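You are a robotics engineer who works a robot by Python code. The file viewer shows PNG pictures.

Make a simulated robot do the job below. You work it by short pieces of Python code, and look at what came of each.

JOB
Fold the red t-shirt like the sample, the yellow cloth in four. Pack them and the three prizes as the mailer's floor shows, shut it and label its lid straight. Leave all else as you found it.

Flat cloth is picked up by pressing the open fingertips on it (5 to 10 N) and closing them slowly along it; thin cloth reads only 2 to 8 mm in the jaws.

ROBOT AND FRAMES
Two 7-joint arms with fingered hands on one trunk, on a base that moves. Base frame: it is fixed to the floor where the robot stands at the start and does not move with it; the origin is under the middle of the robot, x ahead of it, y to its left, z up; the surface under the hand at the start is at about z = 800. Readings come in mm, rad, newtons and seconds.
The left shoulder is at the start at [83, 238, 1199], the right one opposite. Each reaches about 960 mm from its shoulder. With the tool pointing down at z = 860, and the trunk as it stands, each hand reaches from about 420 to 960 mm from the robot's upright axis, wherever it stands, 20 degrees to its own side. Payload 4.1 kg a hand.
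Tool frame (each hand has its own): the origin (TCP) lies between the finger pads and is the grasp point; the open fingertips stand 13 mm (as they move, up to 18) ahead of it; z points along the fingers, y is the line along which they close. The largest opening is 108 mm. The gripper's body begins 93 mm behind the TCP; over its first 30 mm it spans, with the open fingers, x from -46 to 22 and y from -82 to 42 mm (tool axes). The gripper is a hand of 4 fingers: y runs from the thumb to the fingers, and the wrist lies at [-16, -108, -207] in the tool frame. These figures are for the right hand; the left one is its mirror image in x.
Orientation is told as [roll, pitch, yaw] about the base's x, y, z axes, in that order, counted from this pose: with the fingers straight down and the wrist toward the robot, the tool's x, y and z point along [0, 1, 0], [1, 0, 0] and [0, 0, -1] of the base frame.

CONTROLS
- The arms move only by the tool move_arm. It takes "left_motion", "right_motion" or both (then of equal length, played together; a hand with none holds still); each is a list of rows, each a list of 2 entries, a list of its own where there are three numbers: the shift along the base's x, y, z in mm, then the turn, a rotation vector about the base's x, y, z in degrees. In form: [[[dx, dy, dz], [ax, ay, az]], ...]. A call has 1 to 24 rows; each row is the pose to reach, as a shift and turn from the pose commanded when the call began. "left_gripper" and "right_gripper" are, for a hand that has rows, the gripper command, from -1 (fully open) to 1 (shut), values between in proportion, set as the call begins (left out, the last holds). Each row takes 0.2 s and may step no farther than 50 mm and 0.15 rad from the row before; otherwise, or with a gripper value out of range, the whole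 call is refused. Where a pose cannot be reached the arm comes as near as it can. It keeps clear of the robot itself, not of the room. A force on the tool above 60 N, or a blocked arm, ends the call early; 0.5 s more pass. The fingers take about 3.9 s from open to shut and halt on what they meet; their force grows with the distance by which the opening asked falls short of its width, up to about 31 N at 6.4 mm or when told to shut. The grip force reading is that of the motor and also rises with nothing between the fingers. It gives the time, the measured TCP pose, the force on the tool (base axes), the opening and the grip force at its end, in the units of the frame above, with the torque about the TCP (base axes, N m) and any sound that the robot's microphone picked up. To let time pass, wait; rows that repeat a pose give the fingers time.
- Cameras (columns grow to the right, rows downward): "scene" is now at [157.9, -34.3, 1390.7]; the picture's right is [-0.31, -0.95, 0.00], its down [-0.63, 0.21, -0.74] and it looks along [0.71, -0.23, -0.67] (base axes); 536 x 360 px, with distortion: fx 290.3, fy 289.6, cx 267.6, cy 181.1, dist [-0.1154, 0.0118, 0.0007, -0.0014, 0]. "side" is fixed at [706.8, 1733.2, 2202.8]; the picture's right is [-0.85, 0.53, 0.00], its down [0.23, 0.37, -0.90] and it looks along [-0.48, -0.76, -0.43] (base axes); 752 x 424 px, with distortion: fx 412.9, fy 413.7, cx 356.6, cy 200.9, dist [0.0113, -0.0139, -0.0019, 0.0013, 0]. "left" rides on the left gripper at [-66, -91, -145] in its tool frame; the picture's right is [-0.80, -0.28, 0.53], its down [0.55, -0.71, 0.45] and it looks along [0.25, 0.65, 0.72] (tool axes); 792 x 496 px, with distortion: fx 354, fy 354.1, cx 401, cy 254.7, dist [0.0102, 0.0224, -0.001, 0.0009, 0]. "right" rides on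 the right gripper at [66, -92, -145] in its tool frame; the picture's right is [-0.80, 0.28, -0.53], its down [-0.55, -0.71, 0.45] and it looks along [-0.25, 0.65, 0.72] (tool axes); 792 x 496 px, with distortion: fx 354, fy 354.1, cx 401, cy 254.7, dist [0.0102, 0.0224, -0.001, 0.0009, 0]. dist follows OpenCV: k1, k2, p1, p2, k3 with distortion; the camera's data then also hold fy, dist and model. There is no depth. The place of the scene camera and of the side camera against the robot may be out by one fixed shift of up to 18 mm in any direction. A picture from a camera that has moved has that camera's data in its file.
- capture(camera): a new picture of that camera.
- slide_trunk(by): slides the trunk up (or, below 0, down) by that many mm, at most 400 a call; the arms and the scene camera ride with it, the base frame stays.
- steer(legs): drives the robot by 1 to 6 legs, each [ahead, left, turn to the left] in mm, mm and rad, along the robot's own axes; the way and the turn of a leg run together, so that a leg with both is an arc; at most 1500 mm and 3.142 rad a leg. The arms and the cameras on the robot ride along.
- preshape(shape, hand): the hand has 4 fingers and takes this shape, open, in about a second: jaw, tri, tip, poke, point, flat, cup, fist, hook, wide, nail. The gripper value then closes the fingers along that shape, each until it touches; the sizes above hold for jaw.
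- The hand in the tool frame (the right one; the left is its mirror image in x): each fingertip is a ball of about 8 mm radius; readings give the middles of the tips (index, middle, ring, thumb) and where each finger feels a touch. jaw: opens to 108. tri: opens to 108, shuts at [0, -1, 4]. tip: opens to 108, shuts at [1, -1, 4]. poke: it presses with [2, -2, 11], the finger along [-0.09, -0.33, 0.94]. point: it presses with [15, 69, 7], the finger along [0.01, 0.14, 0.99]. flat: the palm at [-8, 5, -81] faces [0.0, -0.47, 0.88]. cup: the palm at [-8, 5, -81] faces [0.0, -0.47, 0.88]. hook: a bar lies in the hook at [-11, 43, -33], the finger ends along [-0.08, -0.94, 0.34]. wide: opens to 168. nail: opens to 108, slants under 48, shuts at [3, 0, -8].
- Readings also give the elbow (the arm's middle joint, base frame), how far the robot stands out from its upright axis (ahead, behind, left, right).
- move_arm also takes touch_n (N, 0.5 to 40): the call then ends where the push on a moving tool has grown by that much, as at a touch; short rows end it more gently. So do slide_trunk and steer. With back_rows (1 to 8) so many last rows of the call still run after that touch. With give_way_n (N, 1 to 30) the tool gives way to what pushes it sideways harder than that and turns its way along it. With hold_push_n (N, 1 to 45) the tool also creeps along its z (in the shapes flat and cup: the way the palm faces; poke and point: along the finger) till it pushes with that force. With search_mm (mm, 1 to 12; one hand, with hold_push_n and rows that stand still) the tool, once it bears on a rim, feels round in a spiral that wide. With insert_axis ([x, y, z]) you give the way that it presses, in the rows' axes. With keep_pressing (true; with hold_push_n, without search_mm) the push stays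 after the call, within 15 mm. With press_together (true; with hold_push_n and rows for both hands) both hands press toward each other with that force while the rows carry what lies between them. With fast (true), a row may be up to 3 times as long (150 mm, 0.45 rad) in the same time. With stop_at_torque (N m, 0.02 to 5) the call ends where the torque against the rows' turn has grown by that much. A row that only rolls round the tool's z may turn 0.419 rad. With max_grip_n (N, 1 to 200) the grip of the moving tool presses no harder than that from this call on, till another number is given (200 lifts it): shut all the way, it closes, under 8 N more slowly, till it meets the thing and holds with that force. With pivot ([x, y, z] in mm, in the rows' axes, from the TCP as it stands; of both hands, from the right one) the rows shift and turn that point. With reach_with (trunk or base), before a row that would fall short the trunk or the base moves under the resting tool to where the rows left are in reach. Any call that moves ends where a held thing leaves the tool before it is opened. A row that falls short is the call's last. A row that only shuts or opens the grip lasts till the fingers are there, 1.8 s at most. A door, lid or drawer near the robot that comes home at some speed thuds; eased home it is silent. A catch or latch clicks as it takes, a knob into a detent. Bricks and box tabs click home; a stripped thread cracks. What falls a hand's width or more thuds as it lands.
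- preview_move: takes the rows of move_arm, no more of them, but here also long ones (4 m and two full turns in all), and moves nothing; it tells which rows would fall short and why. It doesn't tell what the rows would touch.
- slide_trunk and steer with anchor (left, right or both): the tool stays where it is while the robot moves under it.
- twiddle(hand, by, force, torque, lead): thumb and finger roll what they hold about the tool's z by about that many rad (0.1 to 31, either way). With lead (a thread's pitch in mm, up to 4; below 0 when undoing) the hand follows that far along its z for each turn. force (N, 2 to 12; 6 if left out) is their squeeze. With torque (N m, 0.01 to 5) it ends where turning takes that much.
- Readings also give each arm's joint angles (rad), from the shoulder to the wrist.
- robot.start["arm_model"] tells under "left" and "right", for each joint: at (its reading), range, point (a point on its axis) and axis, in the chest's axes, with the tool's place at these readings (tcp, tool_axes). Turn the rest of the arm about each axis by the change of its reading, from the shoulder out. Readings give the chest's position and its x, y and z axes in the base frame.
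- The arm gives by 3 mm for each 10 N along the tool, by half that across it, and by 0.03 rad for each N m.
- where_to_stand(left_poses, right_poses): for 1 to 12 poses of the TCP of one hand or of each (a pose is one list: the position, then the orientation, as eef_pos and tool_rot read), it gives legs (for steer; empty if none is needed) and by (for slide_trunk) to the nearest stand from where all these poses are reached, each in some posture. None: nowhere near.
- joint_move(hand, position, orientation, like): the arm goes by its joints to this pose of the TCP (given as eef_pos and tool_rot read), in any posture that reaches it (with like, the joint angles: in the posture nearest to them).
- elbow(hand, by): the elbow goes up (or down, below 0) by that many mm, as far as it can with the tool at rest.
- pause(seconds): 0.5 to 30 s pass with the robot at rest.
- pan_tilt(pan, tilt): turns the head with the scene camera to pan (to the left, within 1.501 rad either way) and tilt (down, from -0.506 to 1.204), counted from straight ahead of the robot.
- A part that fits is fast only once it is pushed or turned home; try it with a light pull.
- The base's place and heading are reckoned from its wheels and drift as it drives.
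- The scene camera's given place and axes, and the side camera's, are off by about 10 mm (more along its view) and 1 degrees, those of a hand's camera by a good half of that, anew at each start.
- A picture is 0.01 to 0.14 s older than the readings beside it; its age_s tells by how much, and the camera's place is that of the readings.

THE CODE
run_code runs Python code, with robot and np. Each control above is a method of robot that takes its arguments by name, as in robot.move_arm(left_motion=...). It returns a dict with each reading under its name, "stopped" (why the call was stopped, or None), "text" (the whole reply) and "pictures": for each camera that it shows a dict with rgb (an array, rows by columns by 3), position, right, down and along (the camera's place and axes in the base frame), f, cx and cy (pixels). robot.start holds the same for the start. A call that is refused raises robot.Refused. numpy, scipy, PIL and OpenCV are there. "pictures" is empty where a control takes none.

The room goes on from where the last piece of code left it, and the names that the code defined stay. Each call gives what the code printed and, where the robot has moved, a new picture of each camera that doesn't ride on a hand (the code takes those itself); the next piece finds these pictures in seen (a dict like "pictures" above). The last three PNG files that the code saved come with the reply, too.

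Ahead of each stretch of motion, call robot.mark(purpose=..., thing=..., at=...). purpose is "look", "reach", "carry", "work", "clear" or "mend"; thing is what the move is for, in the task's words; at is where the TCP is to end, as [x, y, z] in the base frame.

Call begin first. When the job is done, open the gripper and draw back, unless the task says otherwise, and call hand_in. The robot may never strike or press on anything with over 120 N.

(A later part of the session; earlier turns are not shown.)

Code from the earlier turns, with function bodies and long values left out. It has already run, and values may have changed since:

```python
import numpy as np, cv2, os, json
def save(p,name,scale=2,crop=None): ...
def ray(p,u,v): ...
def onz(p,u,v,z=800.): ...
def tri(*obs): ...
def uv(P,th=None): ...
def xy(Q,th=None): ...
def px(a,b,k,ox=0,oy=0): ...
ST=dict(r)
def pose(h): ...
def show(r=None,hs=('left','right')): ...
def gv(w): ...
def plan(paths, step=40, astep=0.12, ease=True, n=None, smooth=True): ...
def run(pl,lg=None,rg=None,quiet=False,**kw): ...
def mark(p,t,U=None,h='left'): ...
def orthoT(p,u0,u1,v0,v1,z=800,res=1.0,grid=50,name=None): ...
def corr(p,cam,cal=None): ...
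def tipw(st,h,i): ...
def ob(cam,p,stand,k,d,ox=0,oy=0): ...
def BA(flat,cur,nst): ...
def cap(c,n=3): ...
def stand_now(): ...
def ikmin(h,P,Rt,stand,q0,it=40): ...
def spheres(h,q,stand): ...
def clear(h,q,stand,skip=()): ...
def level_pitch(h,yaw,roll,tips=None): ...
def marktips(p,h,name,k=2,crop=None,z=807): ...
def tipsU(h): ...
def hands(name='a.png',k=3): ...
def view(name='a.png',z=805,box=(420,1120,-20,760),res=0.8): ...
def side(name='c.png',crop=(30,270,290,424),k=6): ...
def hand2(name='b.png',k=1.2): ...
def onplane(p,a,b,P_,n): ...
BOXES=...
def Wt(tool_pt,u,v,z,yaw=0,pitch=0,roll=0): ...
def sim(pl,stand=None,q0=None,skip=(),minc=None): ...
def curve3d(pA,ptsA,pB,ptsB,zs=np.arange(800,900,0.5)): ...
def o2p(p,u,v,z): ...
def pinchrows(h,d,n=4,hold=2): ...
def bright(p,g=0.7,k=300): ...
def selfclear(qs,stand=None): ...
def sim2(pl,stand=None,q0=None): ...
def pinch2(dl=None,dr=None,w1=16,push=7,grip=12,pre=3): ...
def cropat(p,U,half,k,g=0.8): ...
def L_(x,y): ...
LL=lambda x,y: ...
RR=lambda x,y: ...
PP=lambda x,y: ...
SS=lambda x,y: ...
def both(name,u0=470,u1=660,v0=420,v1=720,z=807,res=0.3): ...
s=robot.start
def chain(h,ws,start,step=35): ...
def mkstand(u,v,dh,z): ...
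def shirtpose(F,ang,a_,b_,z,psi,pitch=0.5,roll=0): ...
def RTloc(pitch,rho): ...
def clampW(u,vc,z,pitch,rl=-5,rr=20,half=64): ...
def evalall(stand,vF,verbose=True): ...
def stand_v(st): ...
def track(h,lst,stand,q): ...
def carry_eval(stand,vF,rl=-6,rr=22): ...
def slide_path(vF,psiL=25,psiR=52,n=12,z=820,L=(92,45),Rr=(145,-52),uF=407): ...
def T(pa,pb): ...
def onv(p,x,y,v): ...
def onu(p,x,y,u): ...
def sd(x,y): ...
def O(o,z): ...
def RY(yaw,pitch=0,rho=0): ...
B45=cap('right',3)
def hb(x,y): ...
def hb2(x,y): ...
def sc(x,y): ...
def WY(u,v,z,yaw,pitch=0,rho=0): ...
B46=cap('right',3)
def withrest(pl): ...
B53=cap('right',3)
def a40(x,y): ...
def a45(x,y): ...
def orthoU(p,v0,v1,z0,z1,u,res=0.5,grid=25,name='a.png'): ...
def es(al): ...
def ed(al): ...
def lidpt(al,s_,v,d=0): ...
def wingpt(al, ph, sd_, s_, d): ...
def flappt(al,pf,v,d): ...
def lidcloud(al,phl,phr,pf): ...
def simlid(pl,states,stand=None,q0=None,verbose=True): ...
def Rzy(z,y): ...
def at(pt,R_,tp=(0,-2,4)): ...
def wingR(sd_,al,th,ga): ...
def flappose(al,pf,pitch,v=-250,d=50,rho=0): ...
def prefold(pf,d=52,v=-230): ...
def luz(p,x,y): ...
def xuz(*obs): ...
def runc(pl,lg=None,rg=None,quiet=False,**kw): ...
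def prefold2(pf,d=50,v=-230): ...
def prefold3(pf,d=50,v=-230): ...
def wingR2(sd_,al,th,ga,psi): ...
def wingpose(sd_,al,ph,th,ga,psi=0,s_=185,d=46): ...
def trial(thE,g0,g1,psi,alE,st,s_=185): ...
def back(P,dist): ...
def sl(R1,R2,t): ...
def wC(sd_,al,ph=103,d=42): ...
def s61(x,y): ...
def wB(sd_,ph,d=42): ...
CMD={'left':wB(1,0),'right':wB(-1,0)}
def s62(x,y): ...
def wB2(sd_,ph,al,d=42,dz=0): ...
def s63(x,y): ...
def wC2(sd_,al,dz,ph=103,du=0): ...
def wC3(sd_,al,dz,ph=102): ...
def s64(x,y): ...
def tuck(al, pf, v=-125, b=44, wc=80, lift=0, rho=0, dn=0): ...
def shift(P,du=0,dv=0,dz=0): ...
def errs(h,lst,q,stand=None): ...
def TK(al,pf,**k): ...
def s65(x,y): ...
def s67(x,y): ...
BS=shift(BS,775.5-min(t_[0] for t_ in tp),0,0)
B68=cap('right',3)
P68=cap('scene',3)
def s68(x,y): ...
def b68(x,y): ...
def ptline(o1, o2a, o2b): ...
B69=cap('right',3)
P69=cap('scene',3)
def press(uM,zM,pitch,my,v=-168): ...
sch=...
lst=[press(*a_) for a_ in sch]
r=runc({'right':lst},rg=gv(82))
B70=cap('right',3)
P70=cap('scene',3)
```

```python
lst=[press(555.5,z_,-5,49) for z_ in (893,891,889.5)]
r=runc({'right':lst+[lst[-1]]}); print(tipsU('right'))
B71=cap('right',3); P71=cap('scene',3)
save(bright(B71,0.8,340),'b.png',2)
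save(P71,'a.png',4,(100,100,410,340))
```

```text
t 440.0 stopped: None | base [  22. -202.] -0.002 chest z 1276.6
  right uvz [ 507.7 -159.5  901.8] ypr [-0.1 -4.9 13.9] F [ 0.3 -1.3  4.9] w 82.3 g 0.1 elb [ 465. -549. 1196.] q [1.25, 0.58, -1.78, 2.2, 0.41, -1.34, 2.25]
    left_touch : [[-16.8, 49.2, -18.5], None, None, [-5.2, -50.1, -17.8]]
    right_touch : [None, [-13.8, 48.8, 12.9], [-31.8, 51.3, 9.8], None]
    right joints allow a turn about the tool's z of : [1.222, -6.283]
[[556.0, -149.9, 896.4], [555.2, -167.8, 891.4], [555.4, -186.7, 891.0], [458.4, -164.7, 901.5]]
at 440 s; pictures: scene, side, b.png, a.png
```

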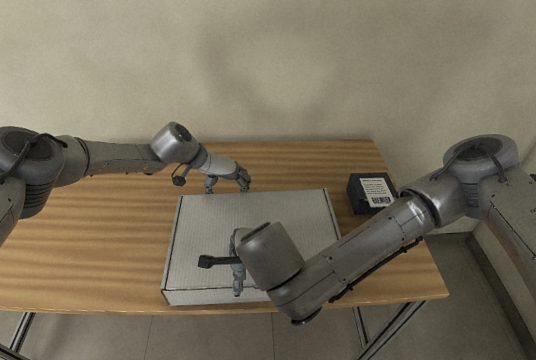

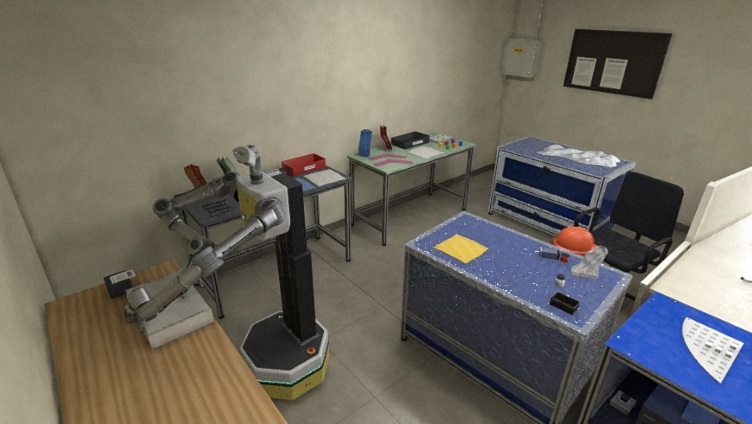

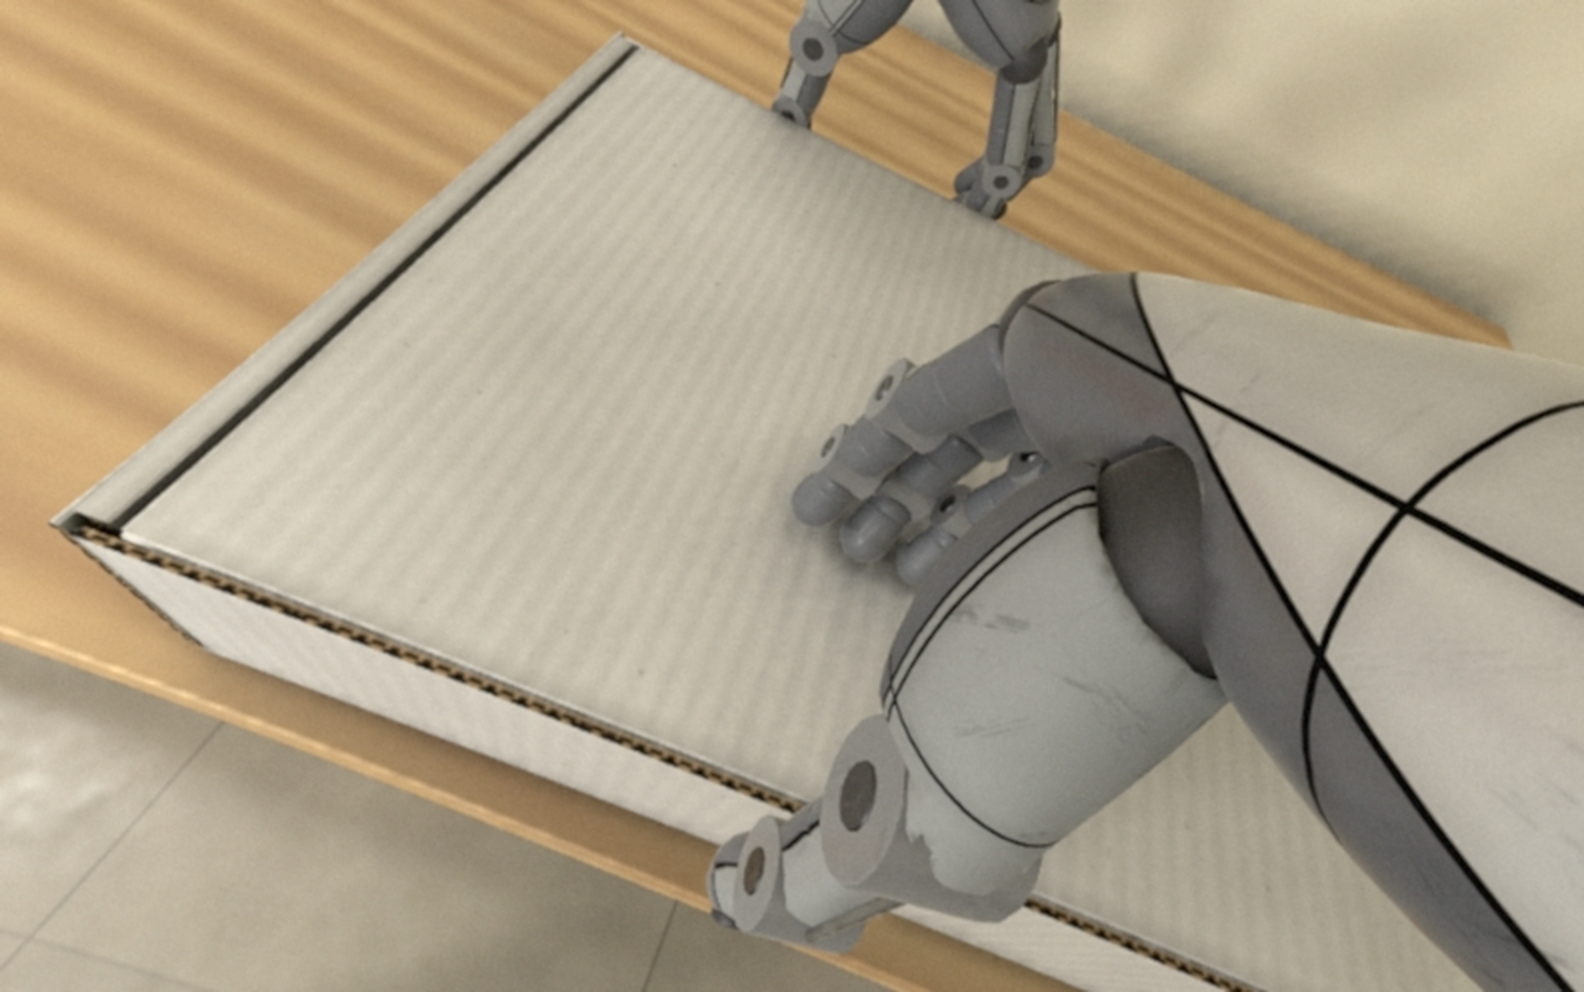

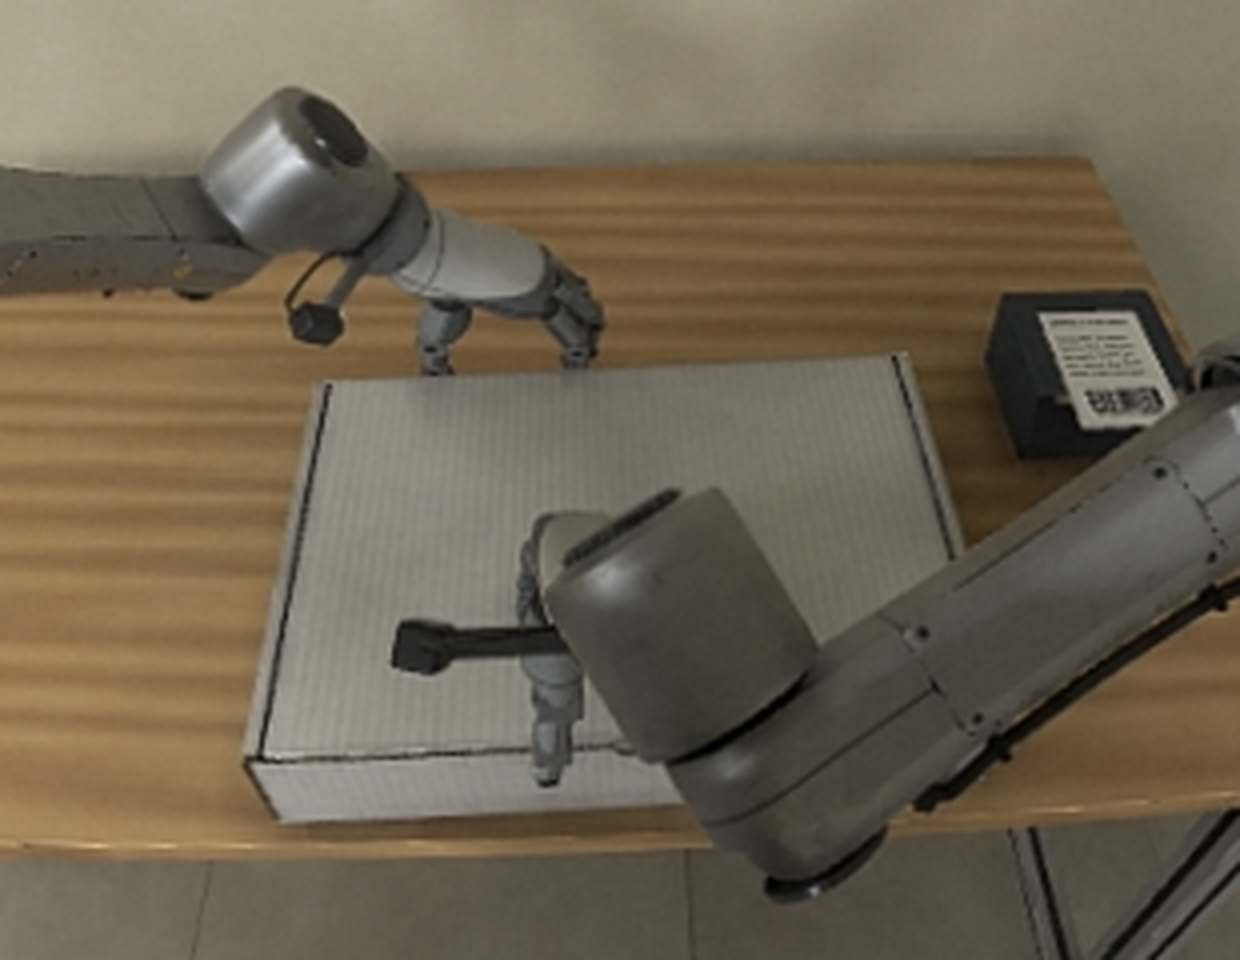

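```python
mark('clear','mailer lid',[530,-200,945])
pl=plan({'left':[shift(BS,10,0,25),WY(770,-90,950,-72,4,6)],'right':[shift(CMD['right'],0,0,18),WY(525,-195,950,0,5,14)]},step=25)
simlid(pl,(0,88,88,90))
r=run(pl); CMD={h:pl[h][-1] for h in pl}
B72=cap('right',3); P72=cap('scene',3); A72=cap('left',3)
save(bright(B72,0.8,340),'b.png',2)
save(P72,'a.png',4,(100,100,410,340))
S72=side('c.png',(100,250,235,360),8)
```

```text
left n 5 err 0 [1.43, 0.76, -1.92, 1.11, -0.34, 0.52, 1.7] {'wB': (41, 'hand', 0)}
  right n 5 err 0 [1.22, 0.7, -1.75, 2.3, 0.24, -1.43, 2.2] {}
  self (152, 'cam', 'hand', 0)
t 441.1 stopped: stopped in row 3 (left hand): the held thing left the tool; the commanded pose is now the measured one | base [  22. -202.] -0.002 chest z 1276.4
  left uvz [ 786.4 -121.3  902.3] ypr [-79.4   1.    7.6] F [-0.   0.8 -0.1] w 83.0 g 0.0 elb [ 479.  133. 1248.] q [1.4, 0.6, -1.98, 0.9, -0.26, 0.62, 1.54]
  right uvz [ 508.7 -163.1  924.9] ypr [ 0.2 -2.9 14.2] F [-0.8 -0.  -0.1] w 82.3 g 0.2 elb [ 467. -554. 1210.] q [1.28, 0.61, -1.77, 2.25, 0.4, -1.37, 2.26]
    left joints allow a turn about the tool's z of : [0.349, -3.142]
    right joints allow a turn about the tool's z of : [1.047, -6.283]
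    stopped in row 3 (left hand) : the held thing left the tool; the commanded pose is now the measured one
at 441 s; pictures: scene, side, b.png, a.png, c.png
```

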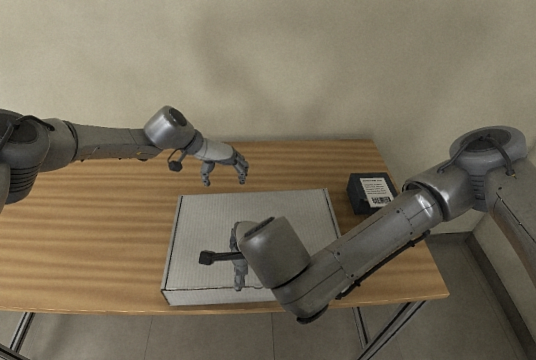

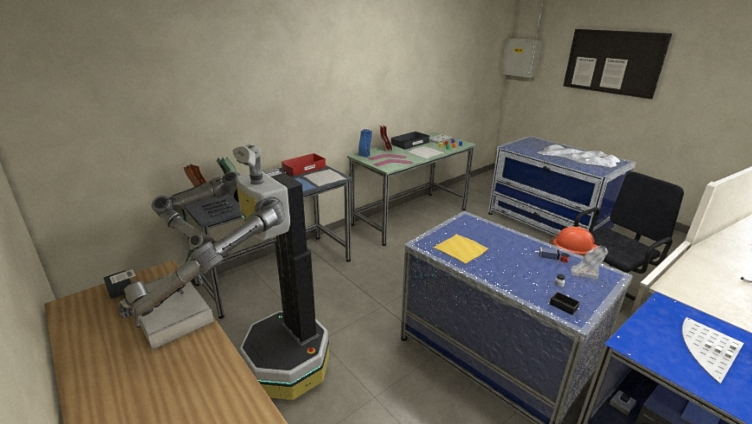

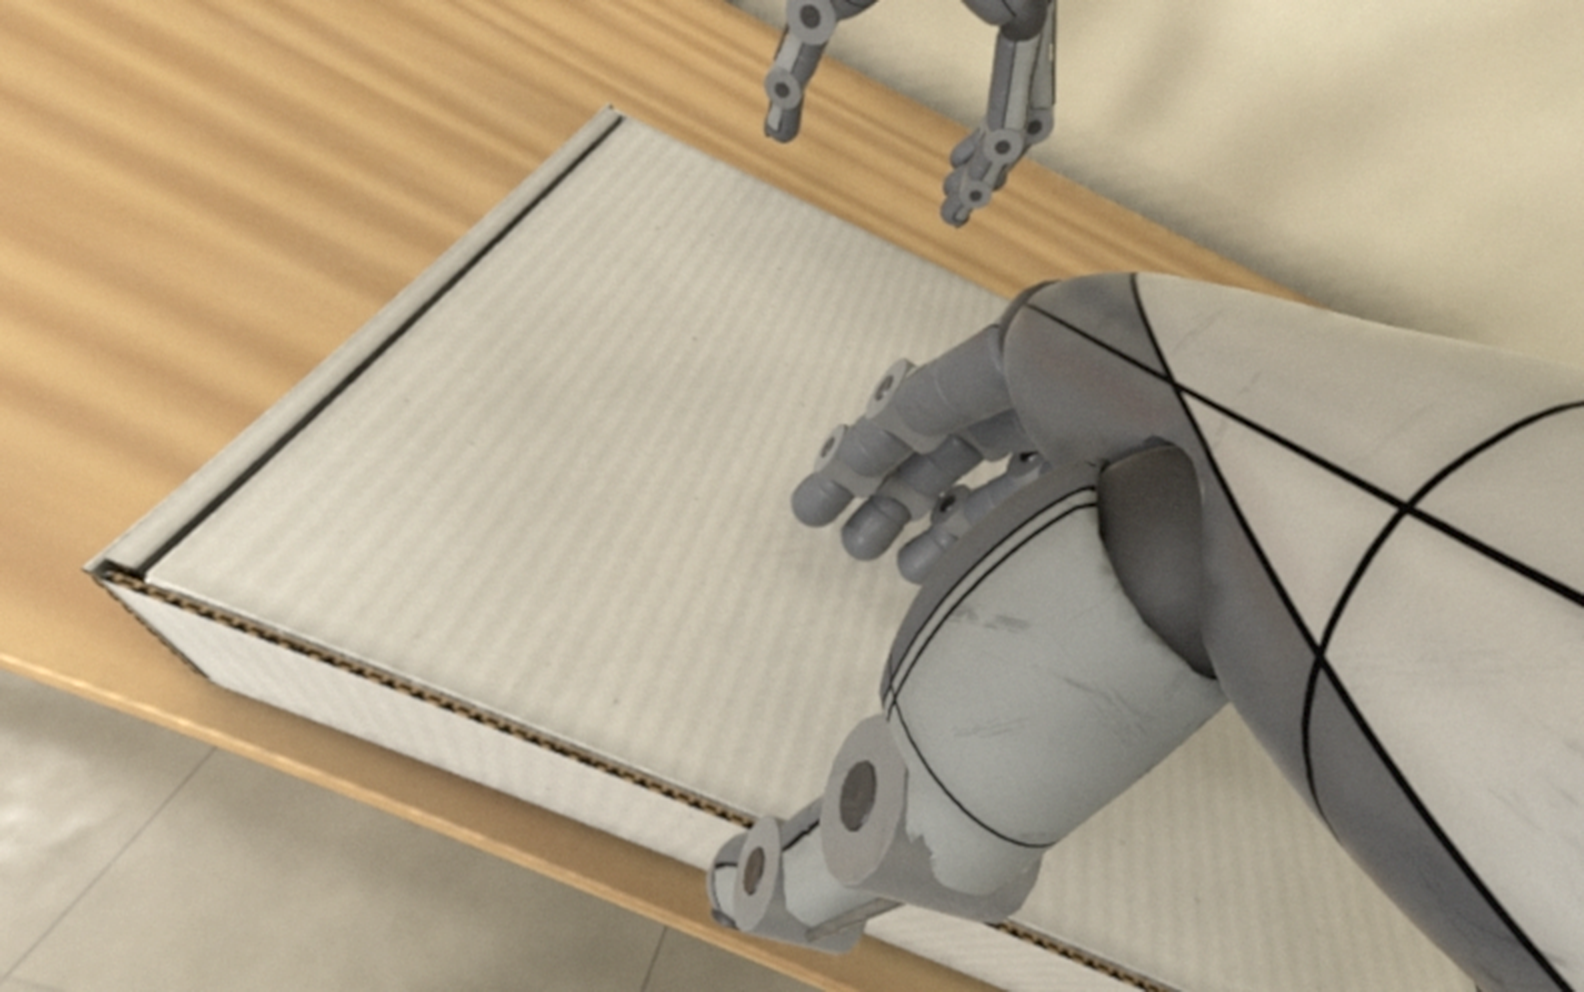

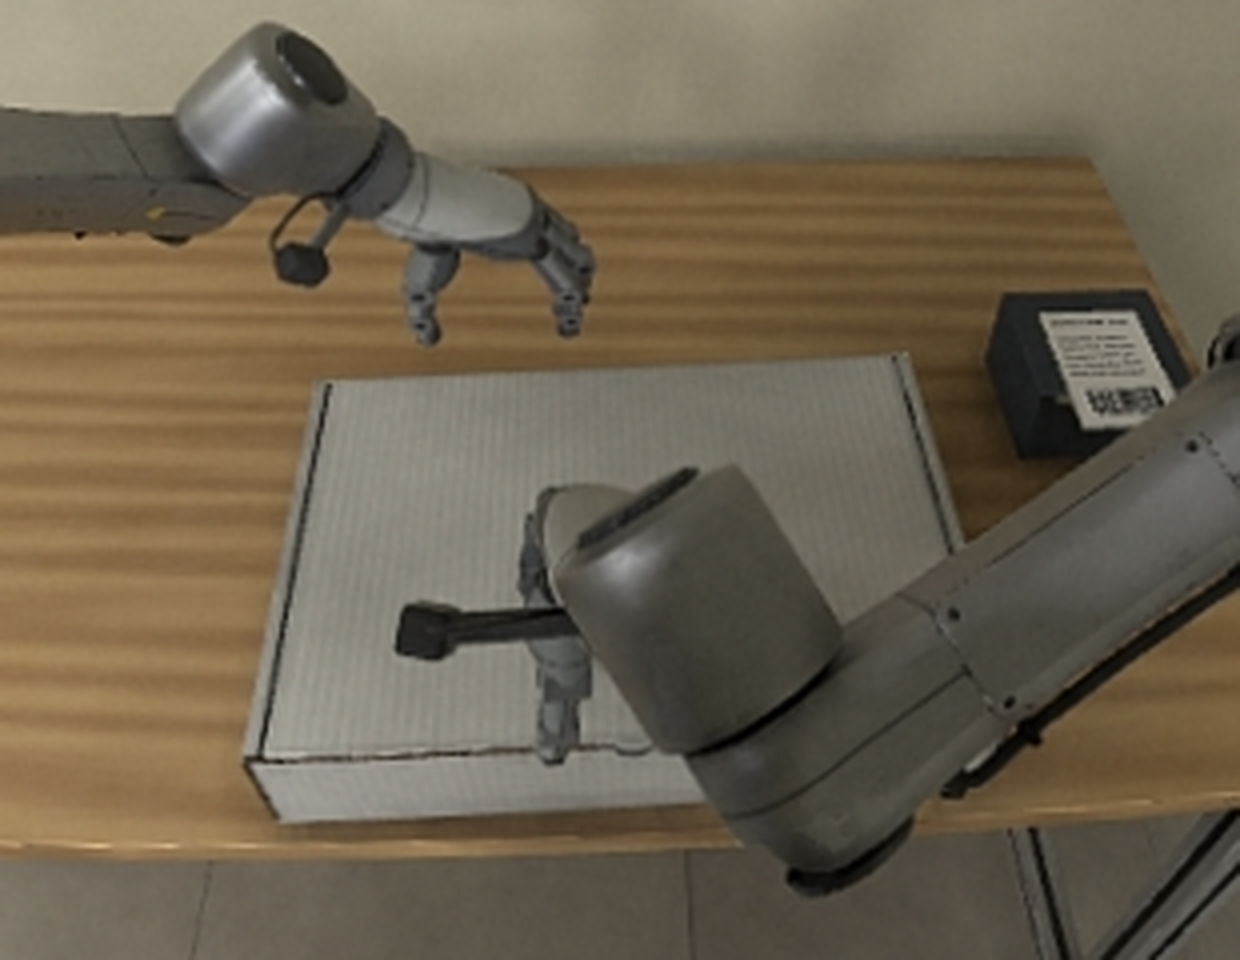

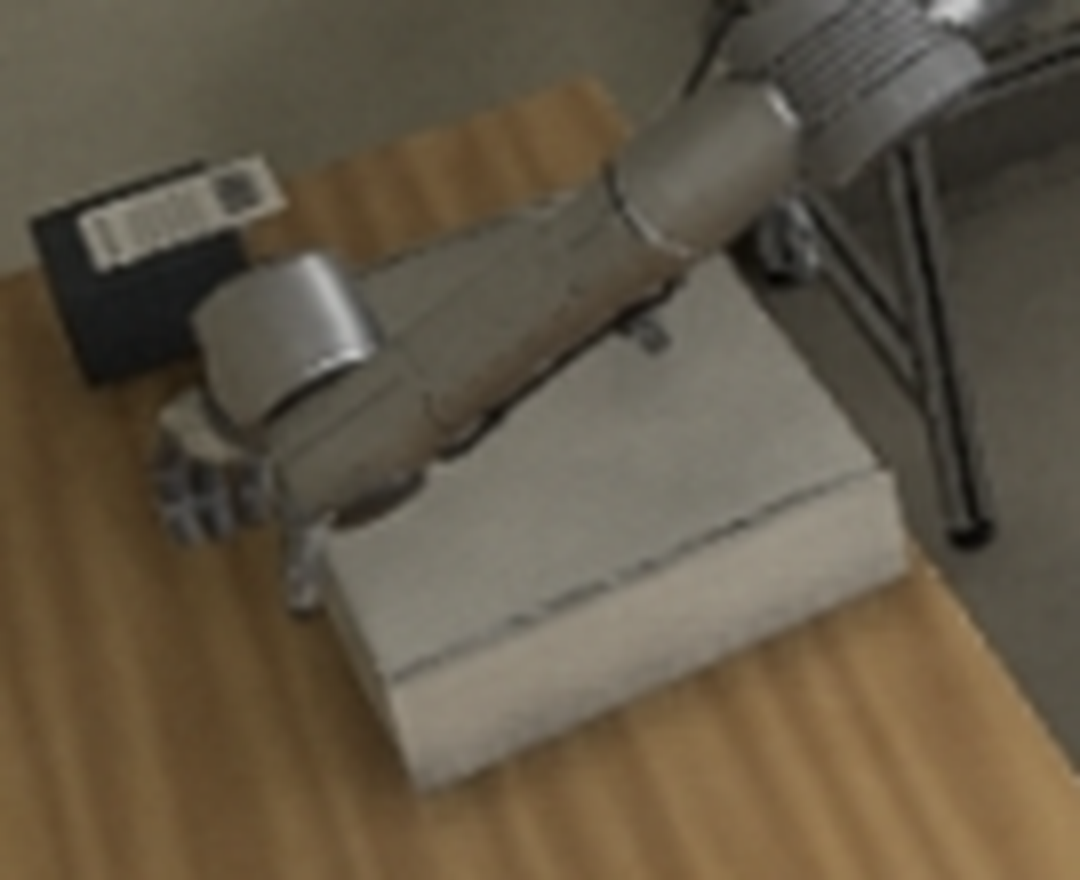

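```python
for k in ('wL','wR','wF','wB'): BOXES.pop(k)
BOXES['box']=((472,-415,802),(767,7,886))
def b53(x,y): return (B53,*px(x,y,1.5))
def b45(x,y): return (B45,*px(x,y,2))
def b46(x,y): return (B46,*px(x,y,2))
for nm,obs in [('NL',[b45(257,654),b53(507,116)]),('NR',[b45(488,763),b53(637,243)]),('FL',[b45(463,442),b53(589,33),b46(469,529)]),('FR',[b45(618,536),b53(684,138),b46(107,969)]),('plate L',[b45(277,580),b53(505,77)]),('plate R',[b45(548,718),b53(663,235)])]:
    X,e=tri(*obs); print(nm,uv(X),e)
save(bright(B53,0.7,340),'a.png',7,(280,0,490,210))
q0=np.array(ST['right_joint angles']); st=stand_now()
for cfg in [(0,45,0),(0,50,0),(0,55,0),(0,50,15),(20,55,0),(35,60,0),(50,60,0)]:
    R_=RY(*cfg); Pk=(xy([708,-553,882]),R_); Pl=(xy([578,-200,905]),R_)
    em,qs=track('right',chain('right',[shift(Pk,-70,30,40),Pk],pose('right')),st,q0.copy()); c=clear('right',qs[-1],st,skip=('printer',))
    em2,qs2=track('right',chain('right',[shift(Pk,-20,0,120),shift(Pl,0,0,80),Pl],Pk),st,qs[-1]); c2=clear('right',qs2[-1],st)
    print(cfg,'pick %.0f'%em,qs[-1].round(2).tolist(),{k:v for k,v in c.items() if v[0]<60},'place %.0f'%em2,qs2[-1].round(2).tolist(),{k:v for k,v in c2.items() if v[0]<60})
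```

```text
NL [ 693.2 -521.5  878.4] [0.5, 0.5]
NR [ 694.6 -597.8  876.9] [0.9, 0.9]
FL [ 809.6 -520.9  876. ] [0.8, 1.0, 1.2]
FR [ 810.  -598.1  876.5] [1.1, 1.2, 1.8]
plate L [ 717.7 -509.5  875.9] [0.1, 0.1]
plate R [ 718.6 -609.   875.2] [0.3, 0.3]
(0, 45, 0) pick 0 [0.91, 1.12, -1.83, 1.55, -0.87, -1.02, 2.62] {'box': (55, 'cam')} place 0 [0.84, 0.45, -1.74, 1.84, -0.63, -1.72, 1.93] {'box': (45, 'hand')}
(0, 50, 0) pick 0 [0.9, 1.09, -1.85, 1.51, -0.94, -1.11, 2.68] {'table': (56, 'fore'), 'box': (50, 'cam')} place 0 [0.79, 0.44, -1.72, 1.78, -0.75, -1.71, 1.93] {'box': (36, 'hand')}
(0, 55, 0) pick 0 [0.88, 1.05, -1.87, 1.45, -0.99, -1.2, 2.73] {'table': (39, 'fore'), 'box': (48, 'cam')} place 0 [0.75, 0.42, -1.71, 1.72, -0.86, -1.7, 1.94] {'box': (27, 'hand')}
(0, 50, 15) pick 22 [0.67, 1.13, -1.44, 1.36, -1.44, -0.78, 2.97] {} place 8 [0.57, 0.55, -1.47, 1.79, -1.0, -1.26, 2.01] {'box': (28, 'hand')}
(20, 55, 0) pick 41 [0.83, 1.12, -1.7, 1.25, -1.57, -0.94, 2.97] {'table': (49, 'cam')} place 32 [0.67, 0.62, -1.58, 1.77, -1.09, -1.2, 2.02] {'table': (59, 'fore'), 'box': (21, 'hand')}
(35, 60, 0) pick 117 [1.07, 0.98, -2.21, 0.99, -1.59, -1.31, 2.97] {'table': (16, 'cam')} place 110 [0.92, 0.69, -1.88, 1.68, -1.26, -1.18, 2.44] {'table': (29, 'fore'), 'box': (-2, 'fore')}
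(50, 60, 0) pick 177 [1.13, 0.84, -2.5, 0.71, -1.58, -1.55, 2.97] {'table': (10, 'cam')} place 168 [1.11, 0.71, -2.06, 1.58, -1.45, -1.12, 2.79] {'table': (45, 'fore'), 'box': (-32, 'fore')}
at 441 s; pictures: a.png
```

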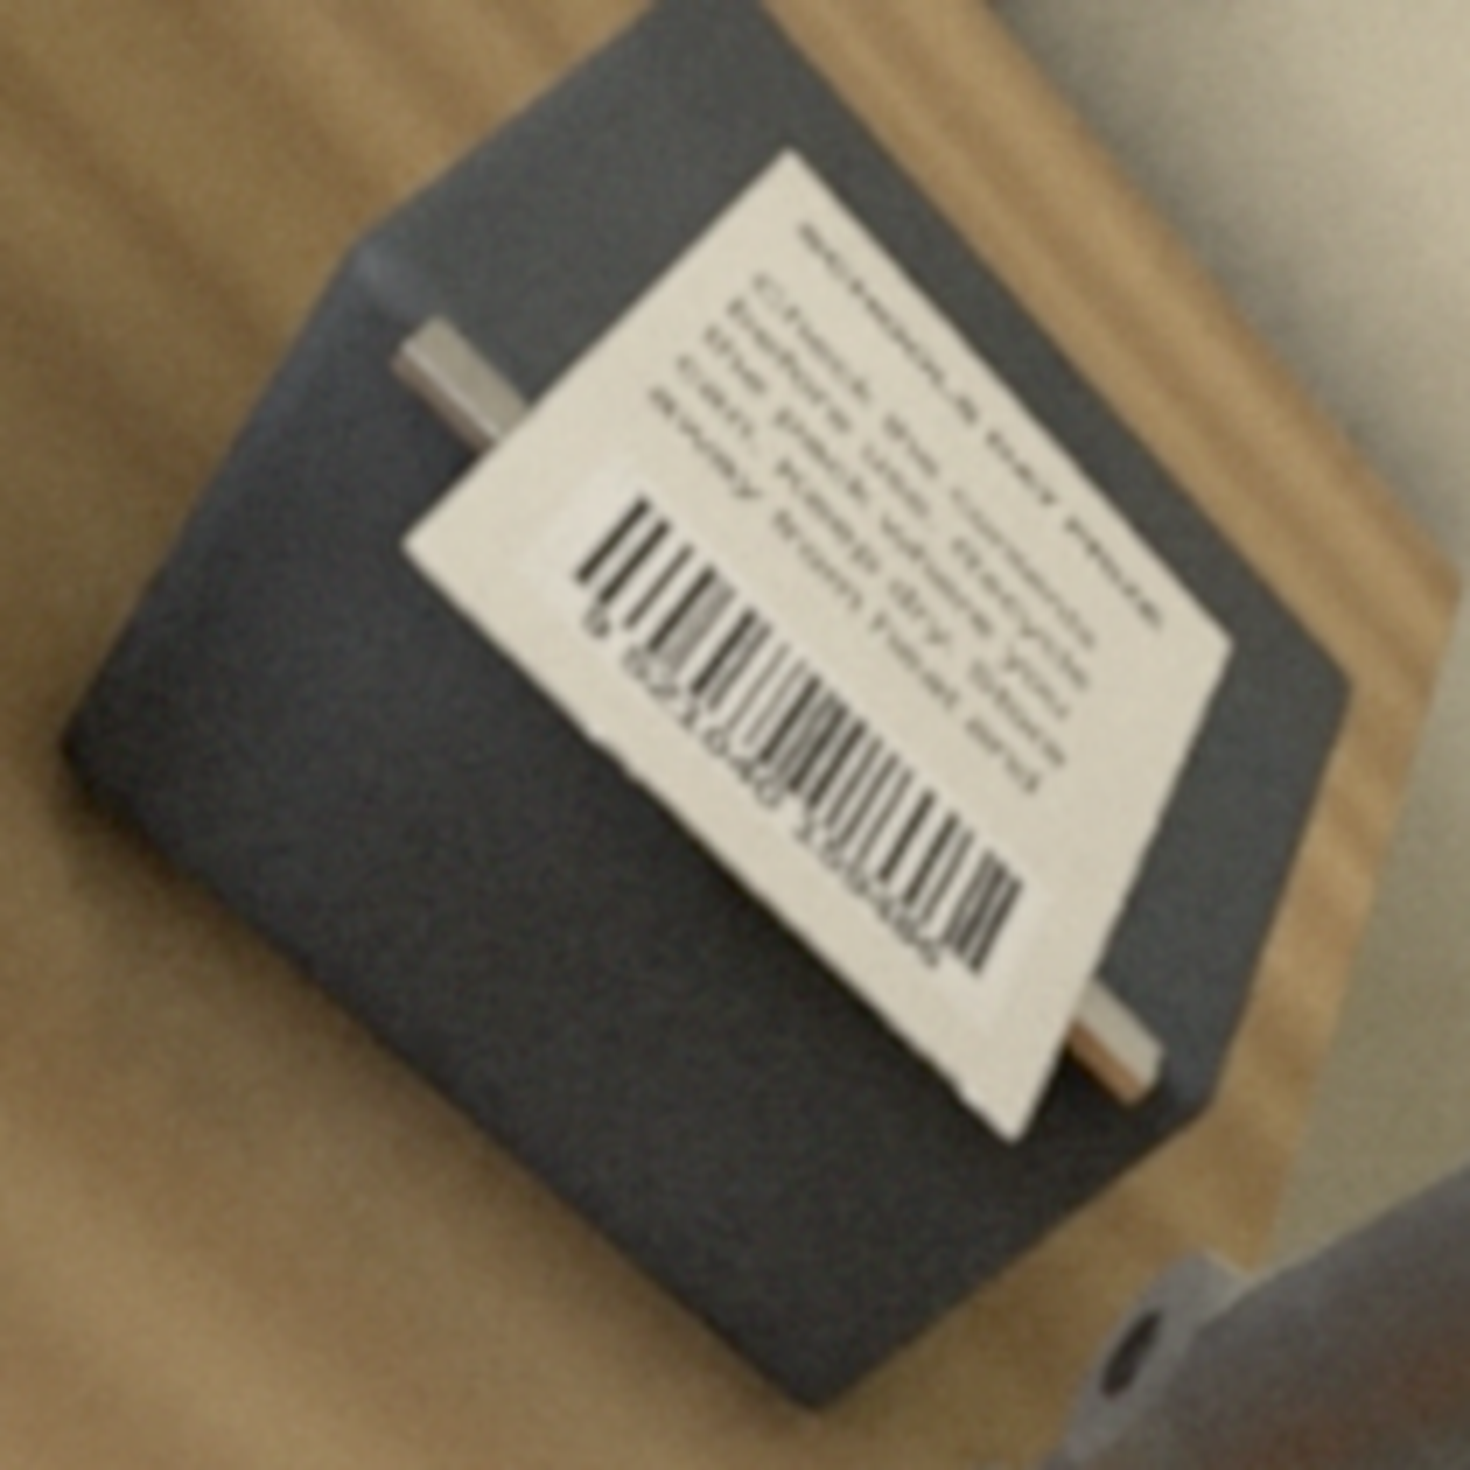

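```python
show()
P80=cap('scene',4); save(P80,'a.png',3)
B80=cap('right',3); save(B80,'b.png',1.6)
A80=cap('left',3); save(A80,'c.png',1.6)
print(s.keys())
print(BOXES)
```

```text
t 441.1 stopped: stopped in row 3 (left hand): the held thing left the tool; the commanded pose is now the measured one | base [  22. -202.] -0.002 chest z 1276.4
  left uvz [ 786.4 -121.3  902.3] ypr [-79.4   1.    7.6] F [-0.   0.8 -0.1] w 83.0 g 0.0 elb [ 479.  133. 1248.] q [1.4, 0.6, -1.98, 0.9, -0.26, 0.62, 1.54]
  right uvz [ 508.7 -163.1  924.9] ypr [ 0.2 -2.9 14.2] F [-0.8 -0.  -0.1] w 82.3 g 0.2 elb [ 467. -554. 1210.] q [1.28, 0.61, -1.77, 2.25, 0.4, -1.37, 2.26]
    left joints allow a turn about the tool's z of : [0.349, -3.142]
    right joints allow a turn about the tool's z of : [1.047, -6.283]
    stopped in row 3 (left hand) : the held thing left the tool; the commanded pose is now the measured one
dict_keys(['stopped', 'text', 't', 'left_eef_pos', 'left_tool_rot', 'left_contact_force', 'left_torque', 'left_gripper_width', 'left_grasp_force', 'left_shape', 'left_fingertips', 'left_joint angles', 'left_elbow', 'right_eef_pos', 'right_tool_rot', 'right_contact_force', 'right_torque', 'right_gripper_width', 'right_grasp_force', 'right_shape', 'right_fingertips', 'right_joint angles', 'right_elbow', 'trunk travel left (down, up)', 'robot x, y, heading', 'stands out', 'chest position', 'chest axes', 'head pan, tilt', 'pictures', 'arm_model'])
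{'table': ((450, -682, 770), (1095, 905, 802)), 'wall': ((1130, -2000, 0), (1300, 2000, 2500)), 'printer': ((690, -620, 802), (838, -498, 884)), 'rtable': ((-1000, -1520, 0), (210, -945, 1000)), 'box': ((472, -415, 802), (767, 7, 886))}
at 441 s; pictures: a.png, b.png, c.png
```

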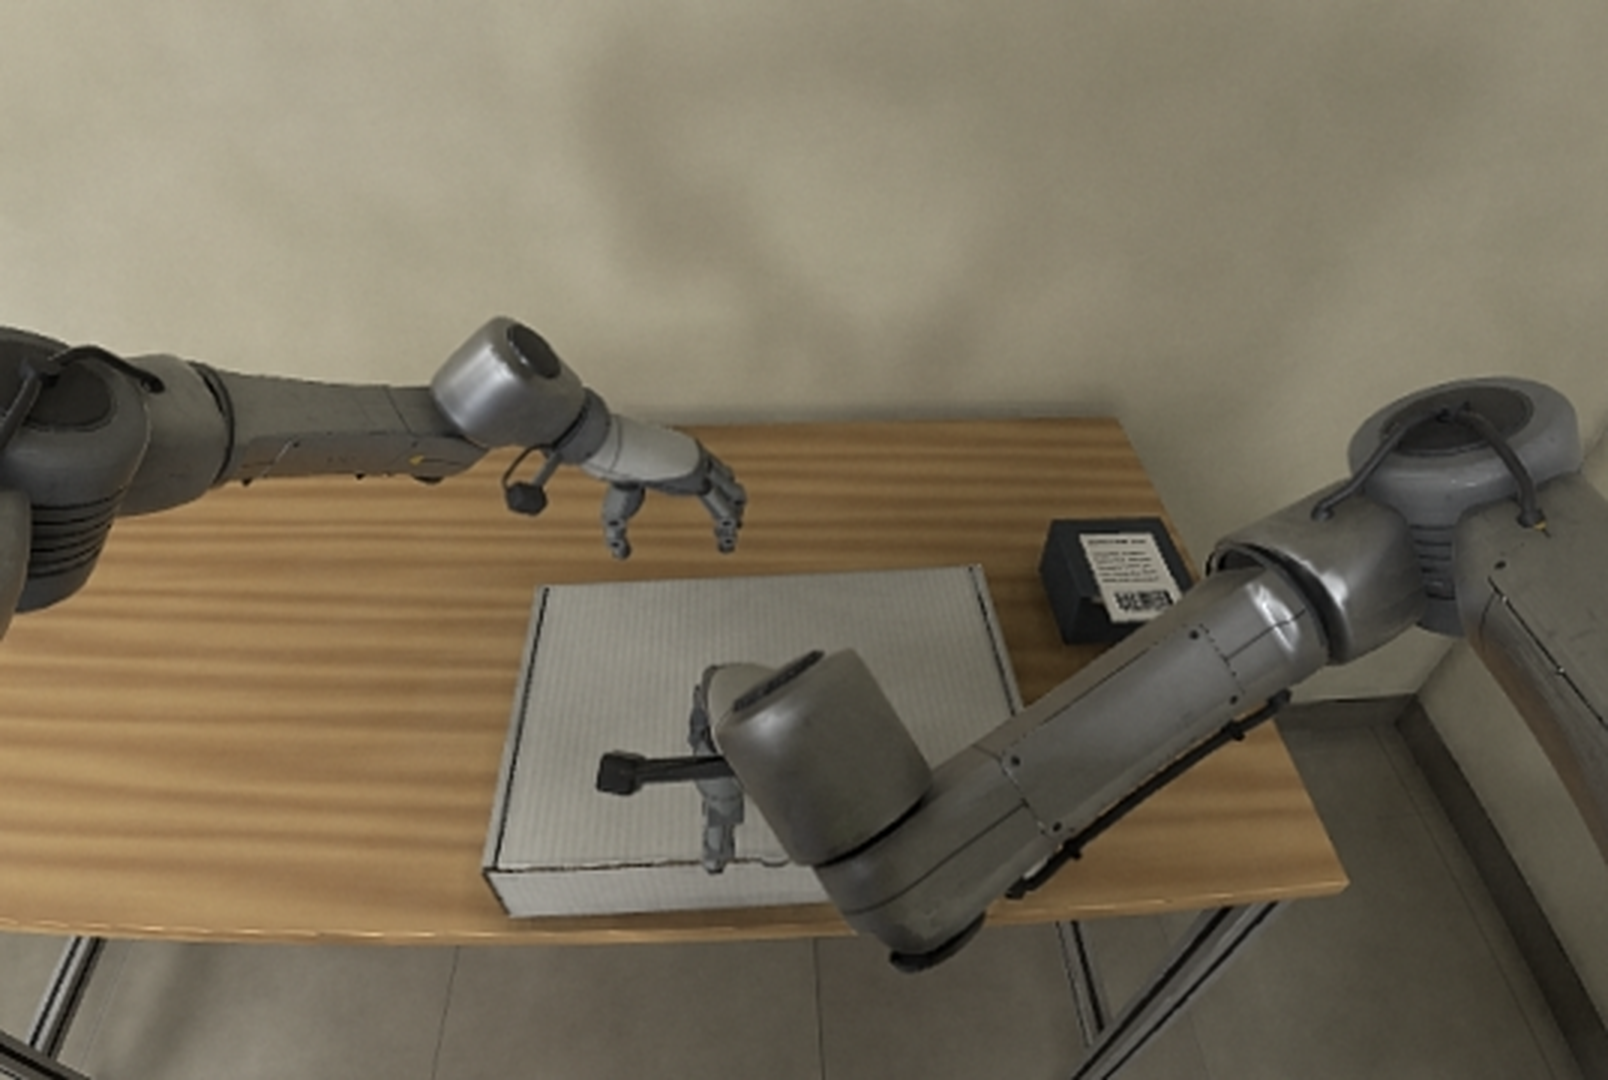

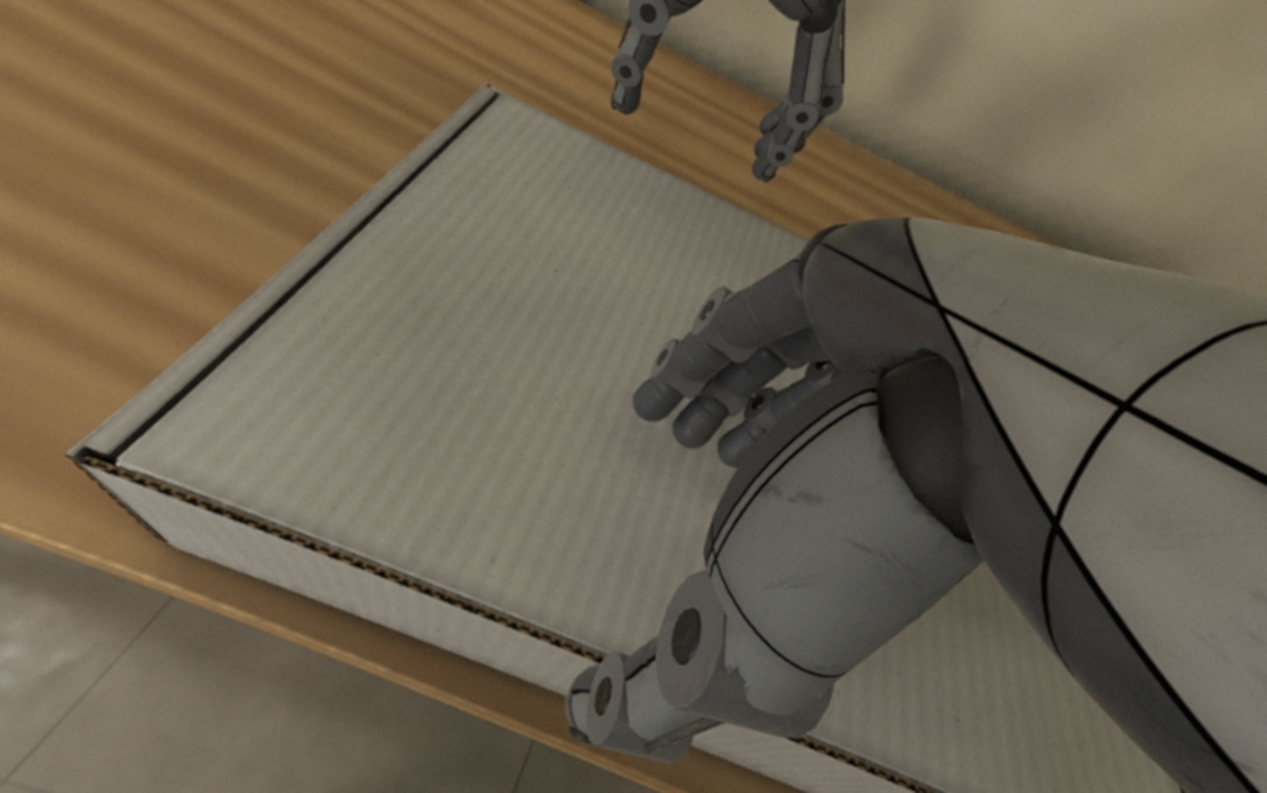

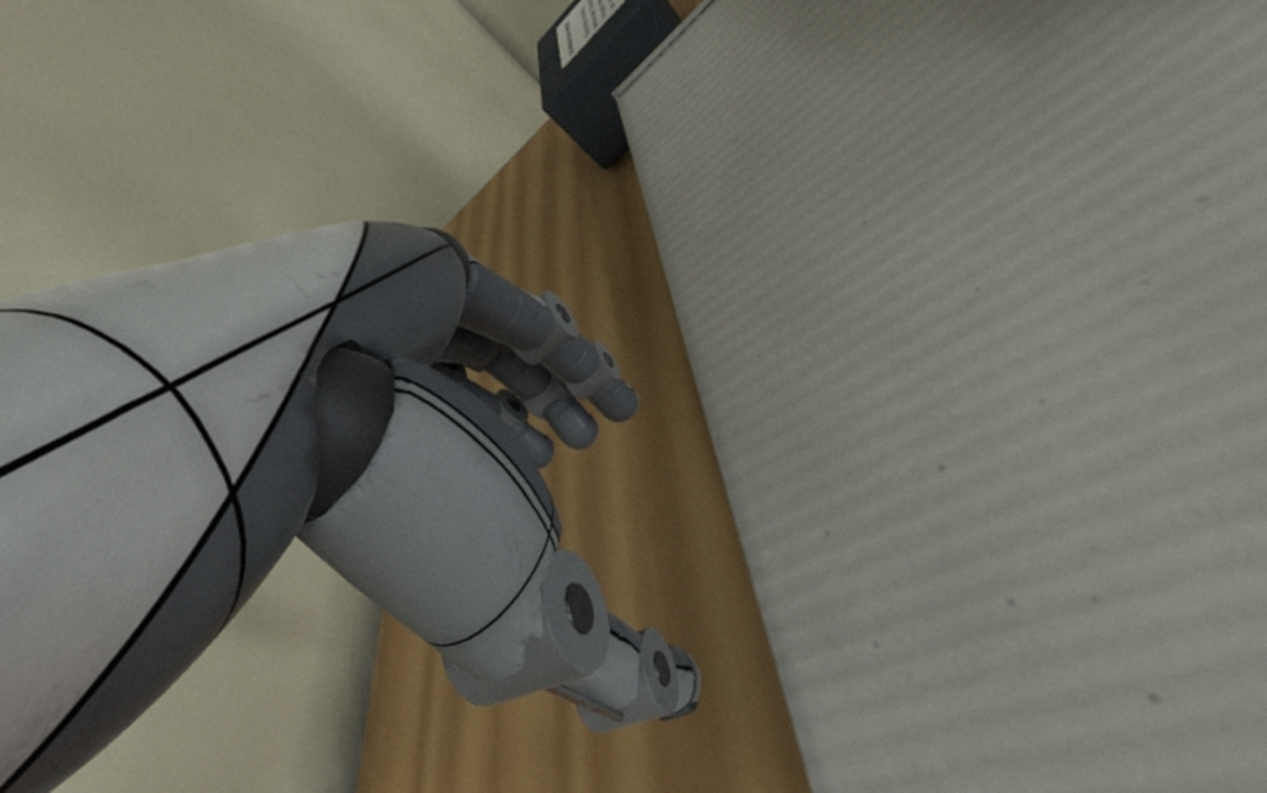

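```python
orthoT(P80,430,860,-660,60,884,0.6,50,'a.png')
orthoT(B80,440,800,-260,40,884,0.4,25,'b.png')
for pit in (50,55,60,65):
    Rr=RY(0,pit,0)
    pl=plan({'right':[WY(540,-330,965,0,15,7),WY(610,-530,945,0,40,0),WY(665,-557,885,0,pit,0),WY(708,-557,880,0,pit,0)]})
    print(pit); q=sim(pl,skip=('printer',))
```

```text
50
right rows 17 maxerr 0 q [0.73, 1.1, -1.6, 1.49, -1.02, -1.0, 2.6] elb [ 299. -744. 1151.] {'table': (50, 'fore', 15), 'box': (54, 'cam', 15)}
55
right rows 17 maxerr 0 q [0.71, 1.06, -1.59, 1.43, -1.1, -1.08, 2.66] elb [ 299. -738. 1138.] {'table': (33, 'fore', 15), 'box': (52, 'cam', 14)}
60
right rows 18 maxerr 0 q [0.68, 1.03, -1.57, 1.37, -1.18, -1.15, 2.71] elb [ 298. -731. 1123.] {'table': (15, 'fore', 16), 'box': (51, 'cam', 14)}
65
right rows 19 maxerr 0 q [0.66, 0.99, -1.55, 1.3, -1.25, -1.22, 2.75] elb [ 298. -722. 1108.] {'table': (-2, 'fore', 17), 'box': (51, 'cam', 14)}
at 441 s; pictures: a.png, b.png
```

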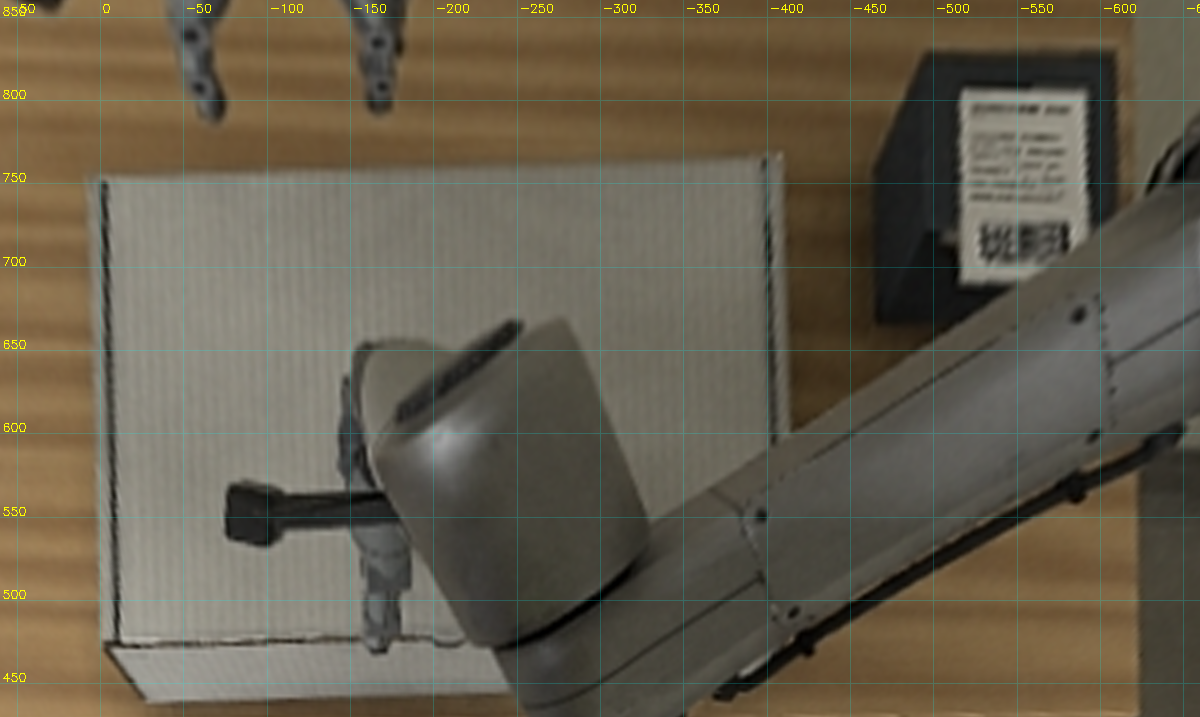

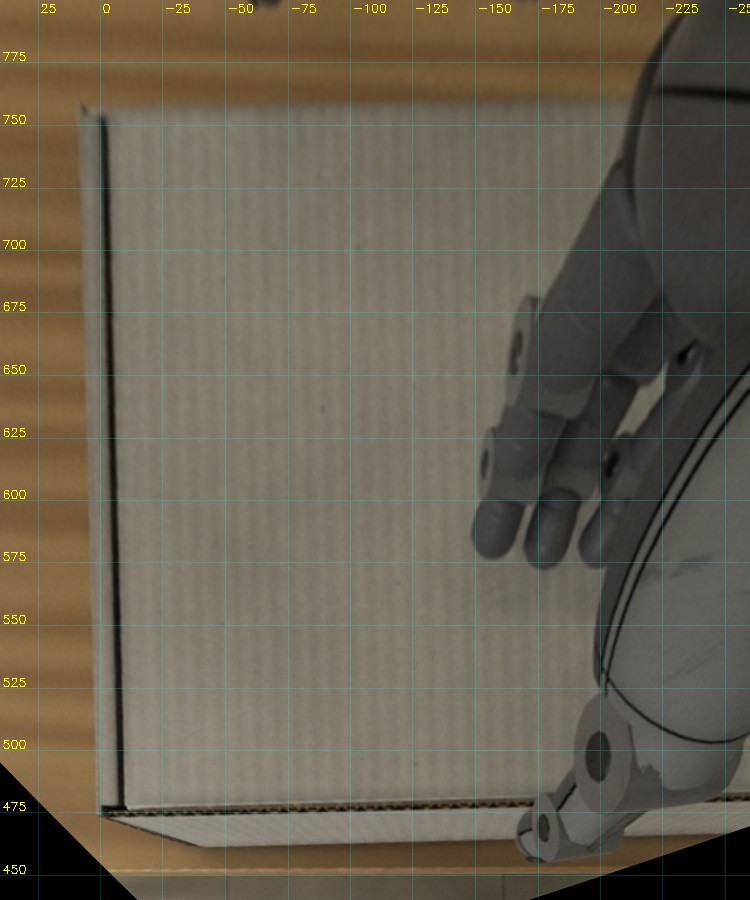

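```python
pl=plan({'right':[WY(540,-330,965,0,15,7),WY(605,-520,945,0,42,0),WY(650,-557,905,0,55,0)],
         'left':[WY(770,-110,935,-78,1,5),WY(725,-95,975,-76,0,2),WY(700,-90,985,-75,0,0)]},step=42)
q=sim(pl)
for yaw in (-60,-75,-88):
    lst=chain([WY(700,-90,985,-75,0,0),WY(660,-204,930,yaw,0,0),WY(660,-204,896,yaw,0,0),WY(575,-204,896,yaw,0,0)]) if False else None
```

```text
right rows 14 maxerr 0 q [0.71, 1.18, -1.68, 1.66, -1.08, -1.2, 2.59] elb [ 278. -763. 1169.] {'table': (58, 'fore', 13), 'box': (57, 'cam', 13)}
left rows 14 maxerr 0 q [1.53, 0.87, -1.94, 1.33, -0.5, 0.59, 1.92] elb [ 451.  213. 1327.] {}
at 441 s; pictures: none, as the robot has not moved
```

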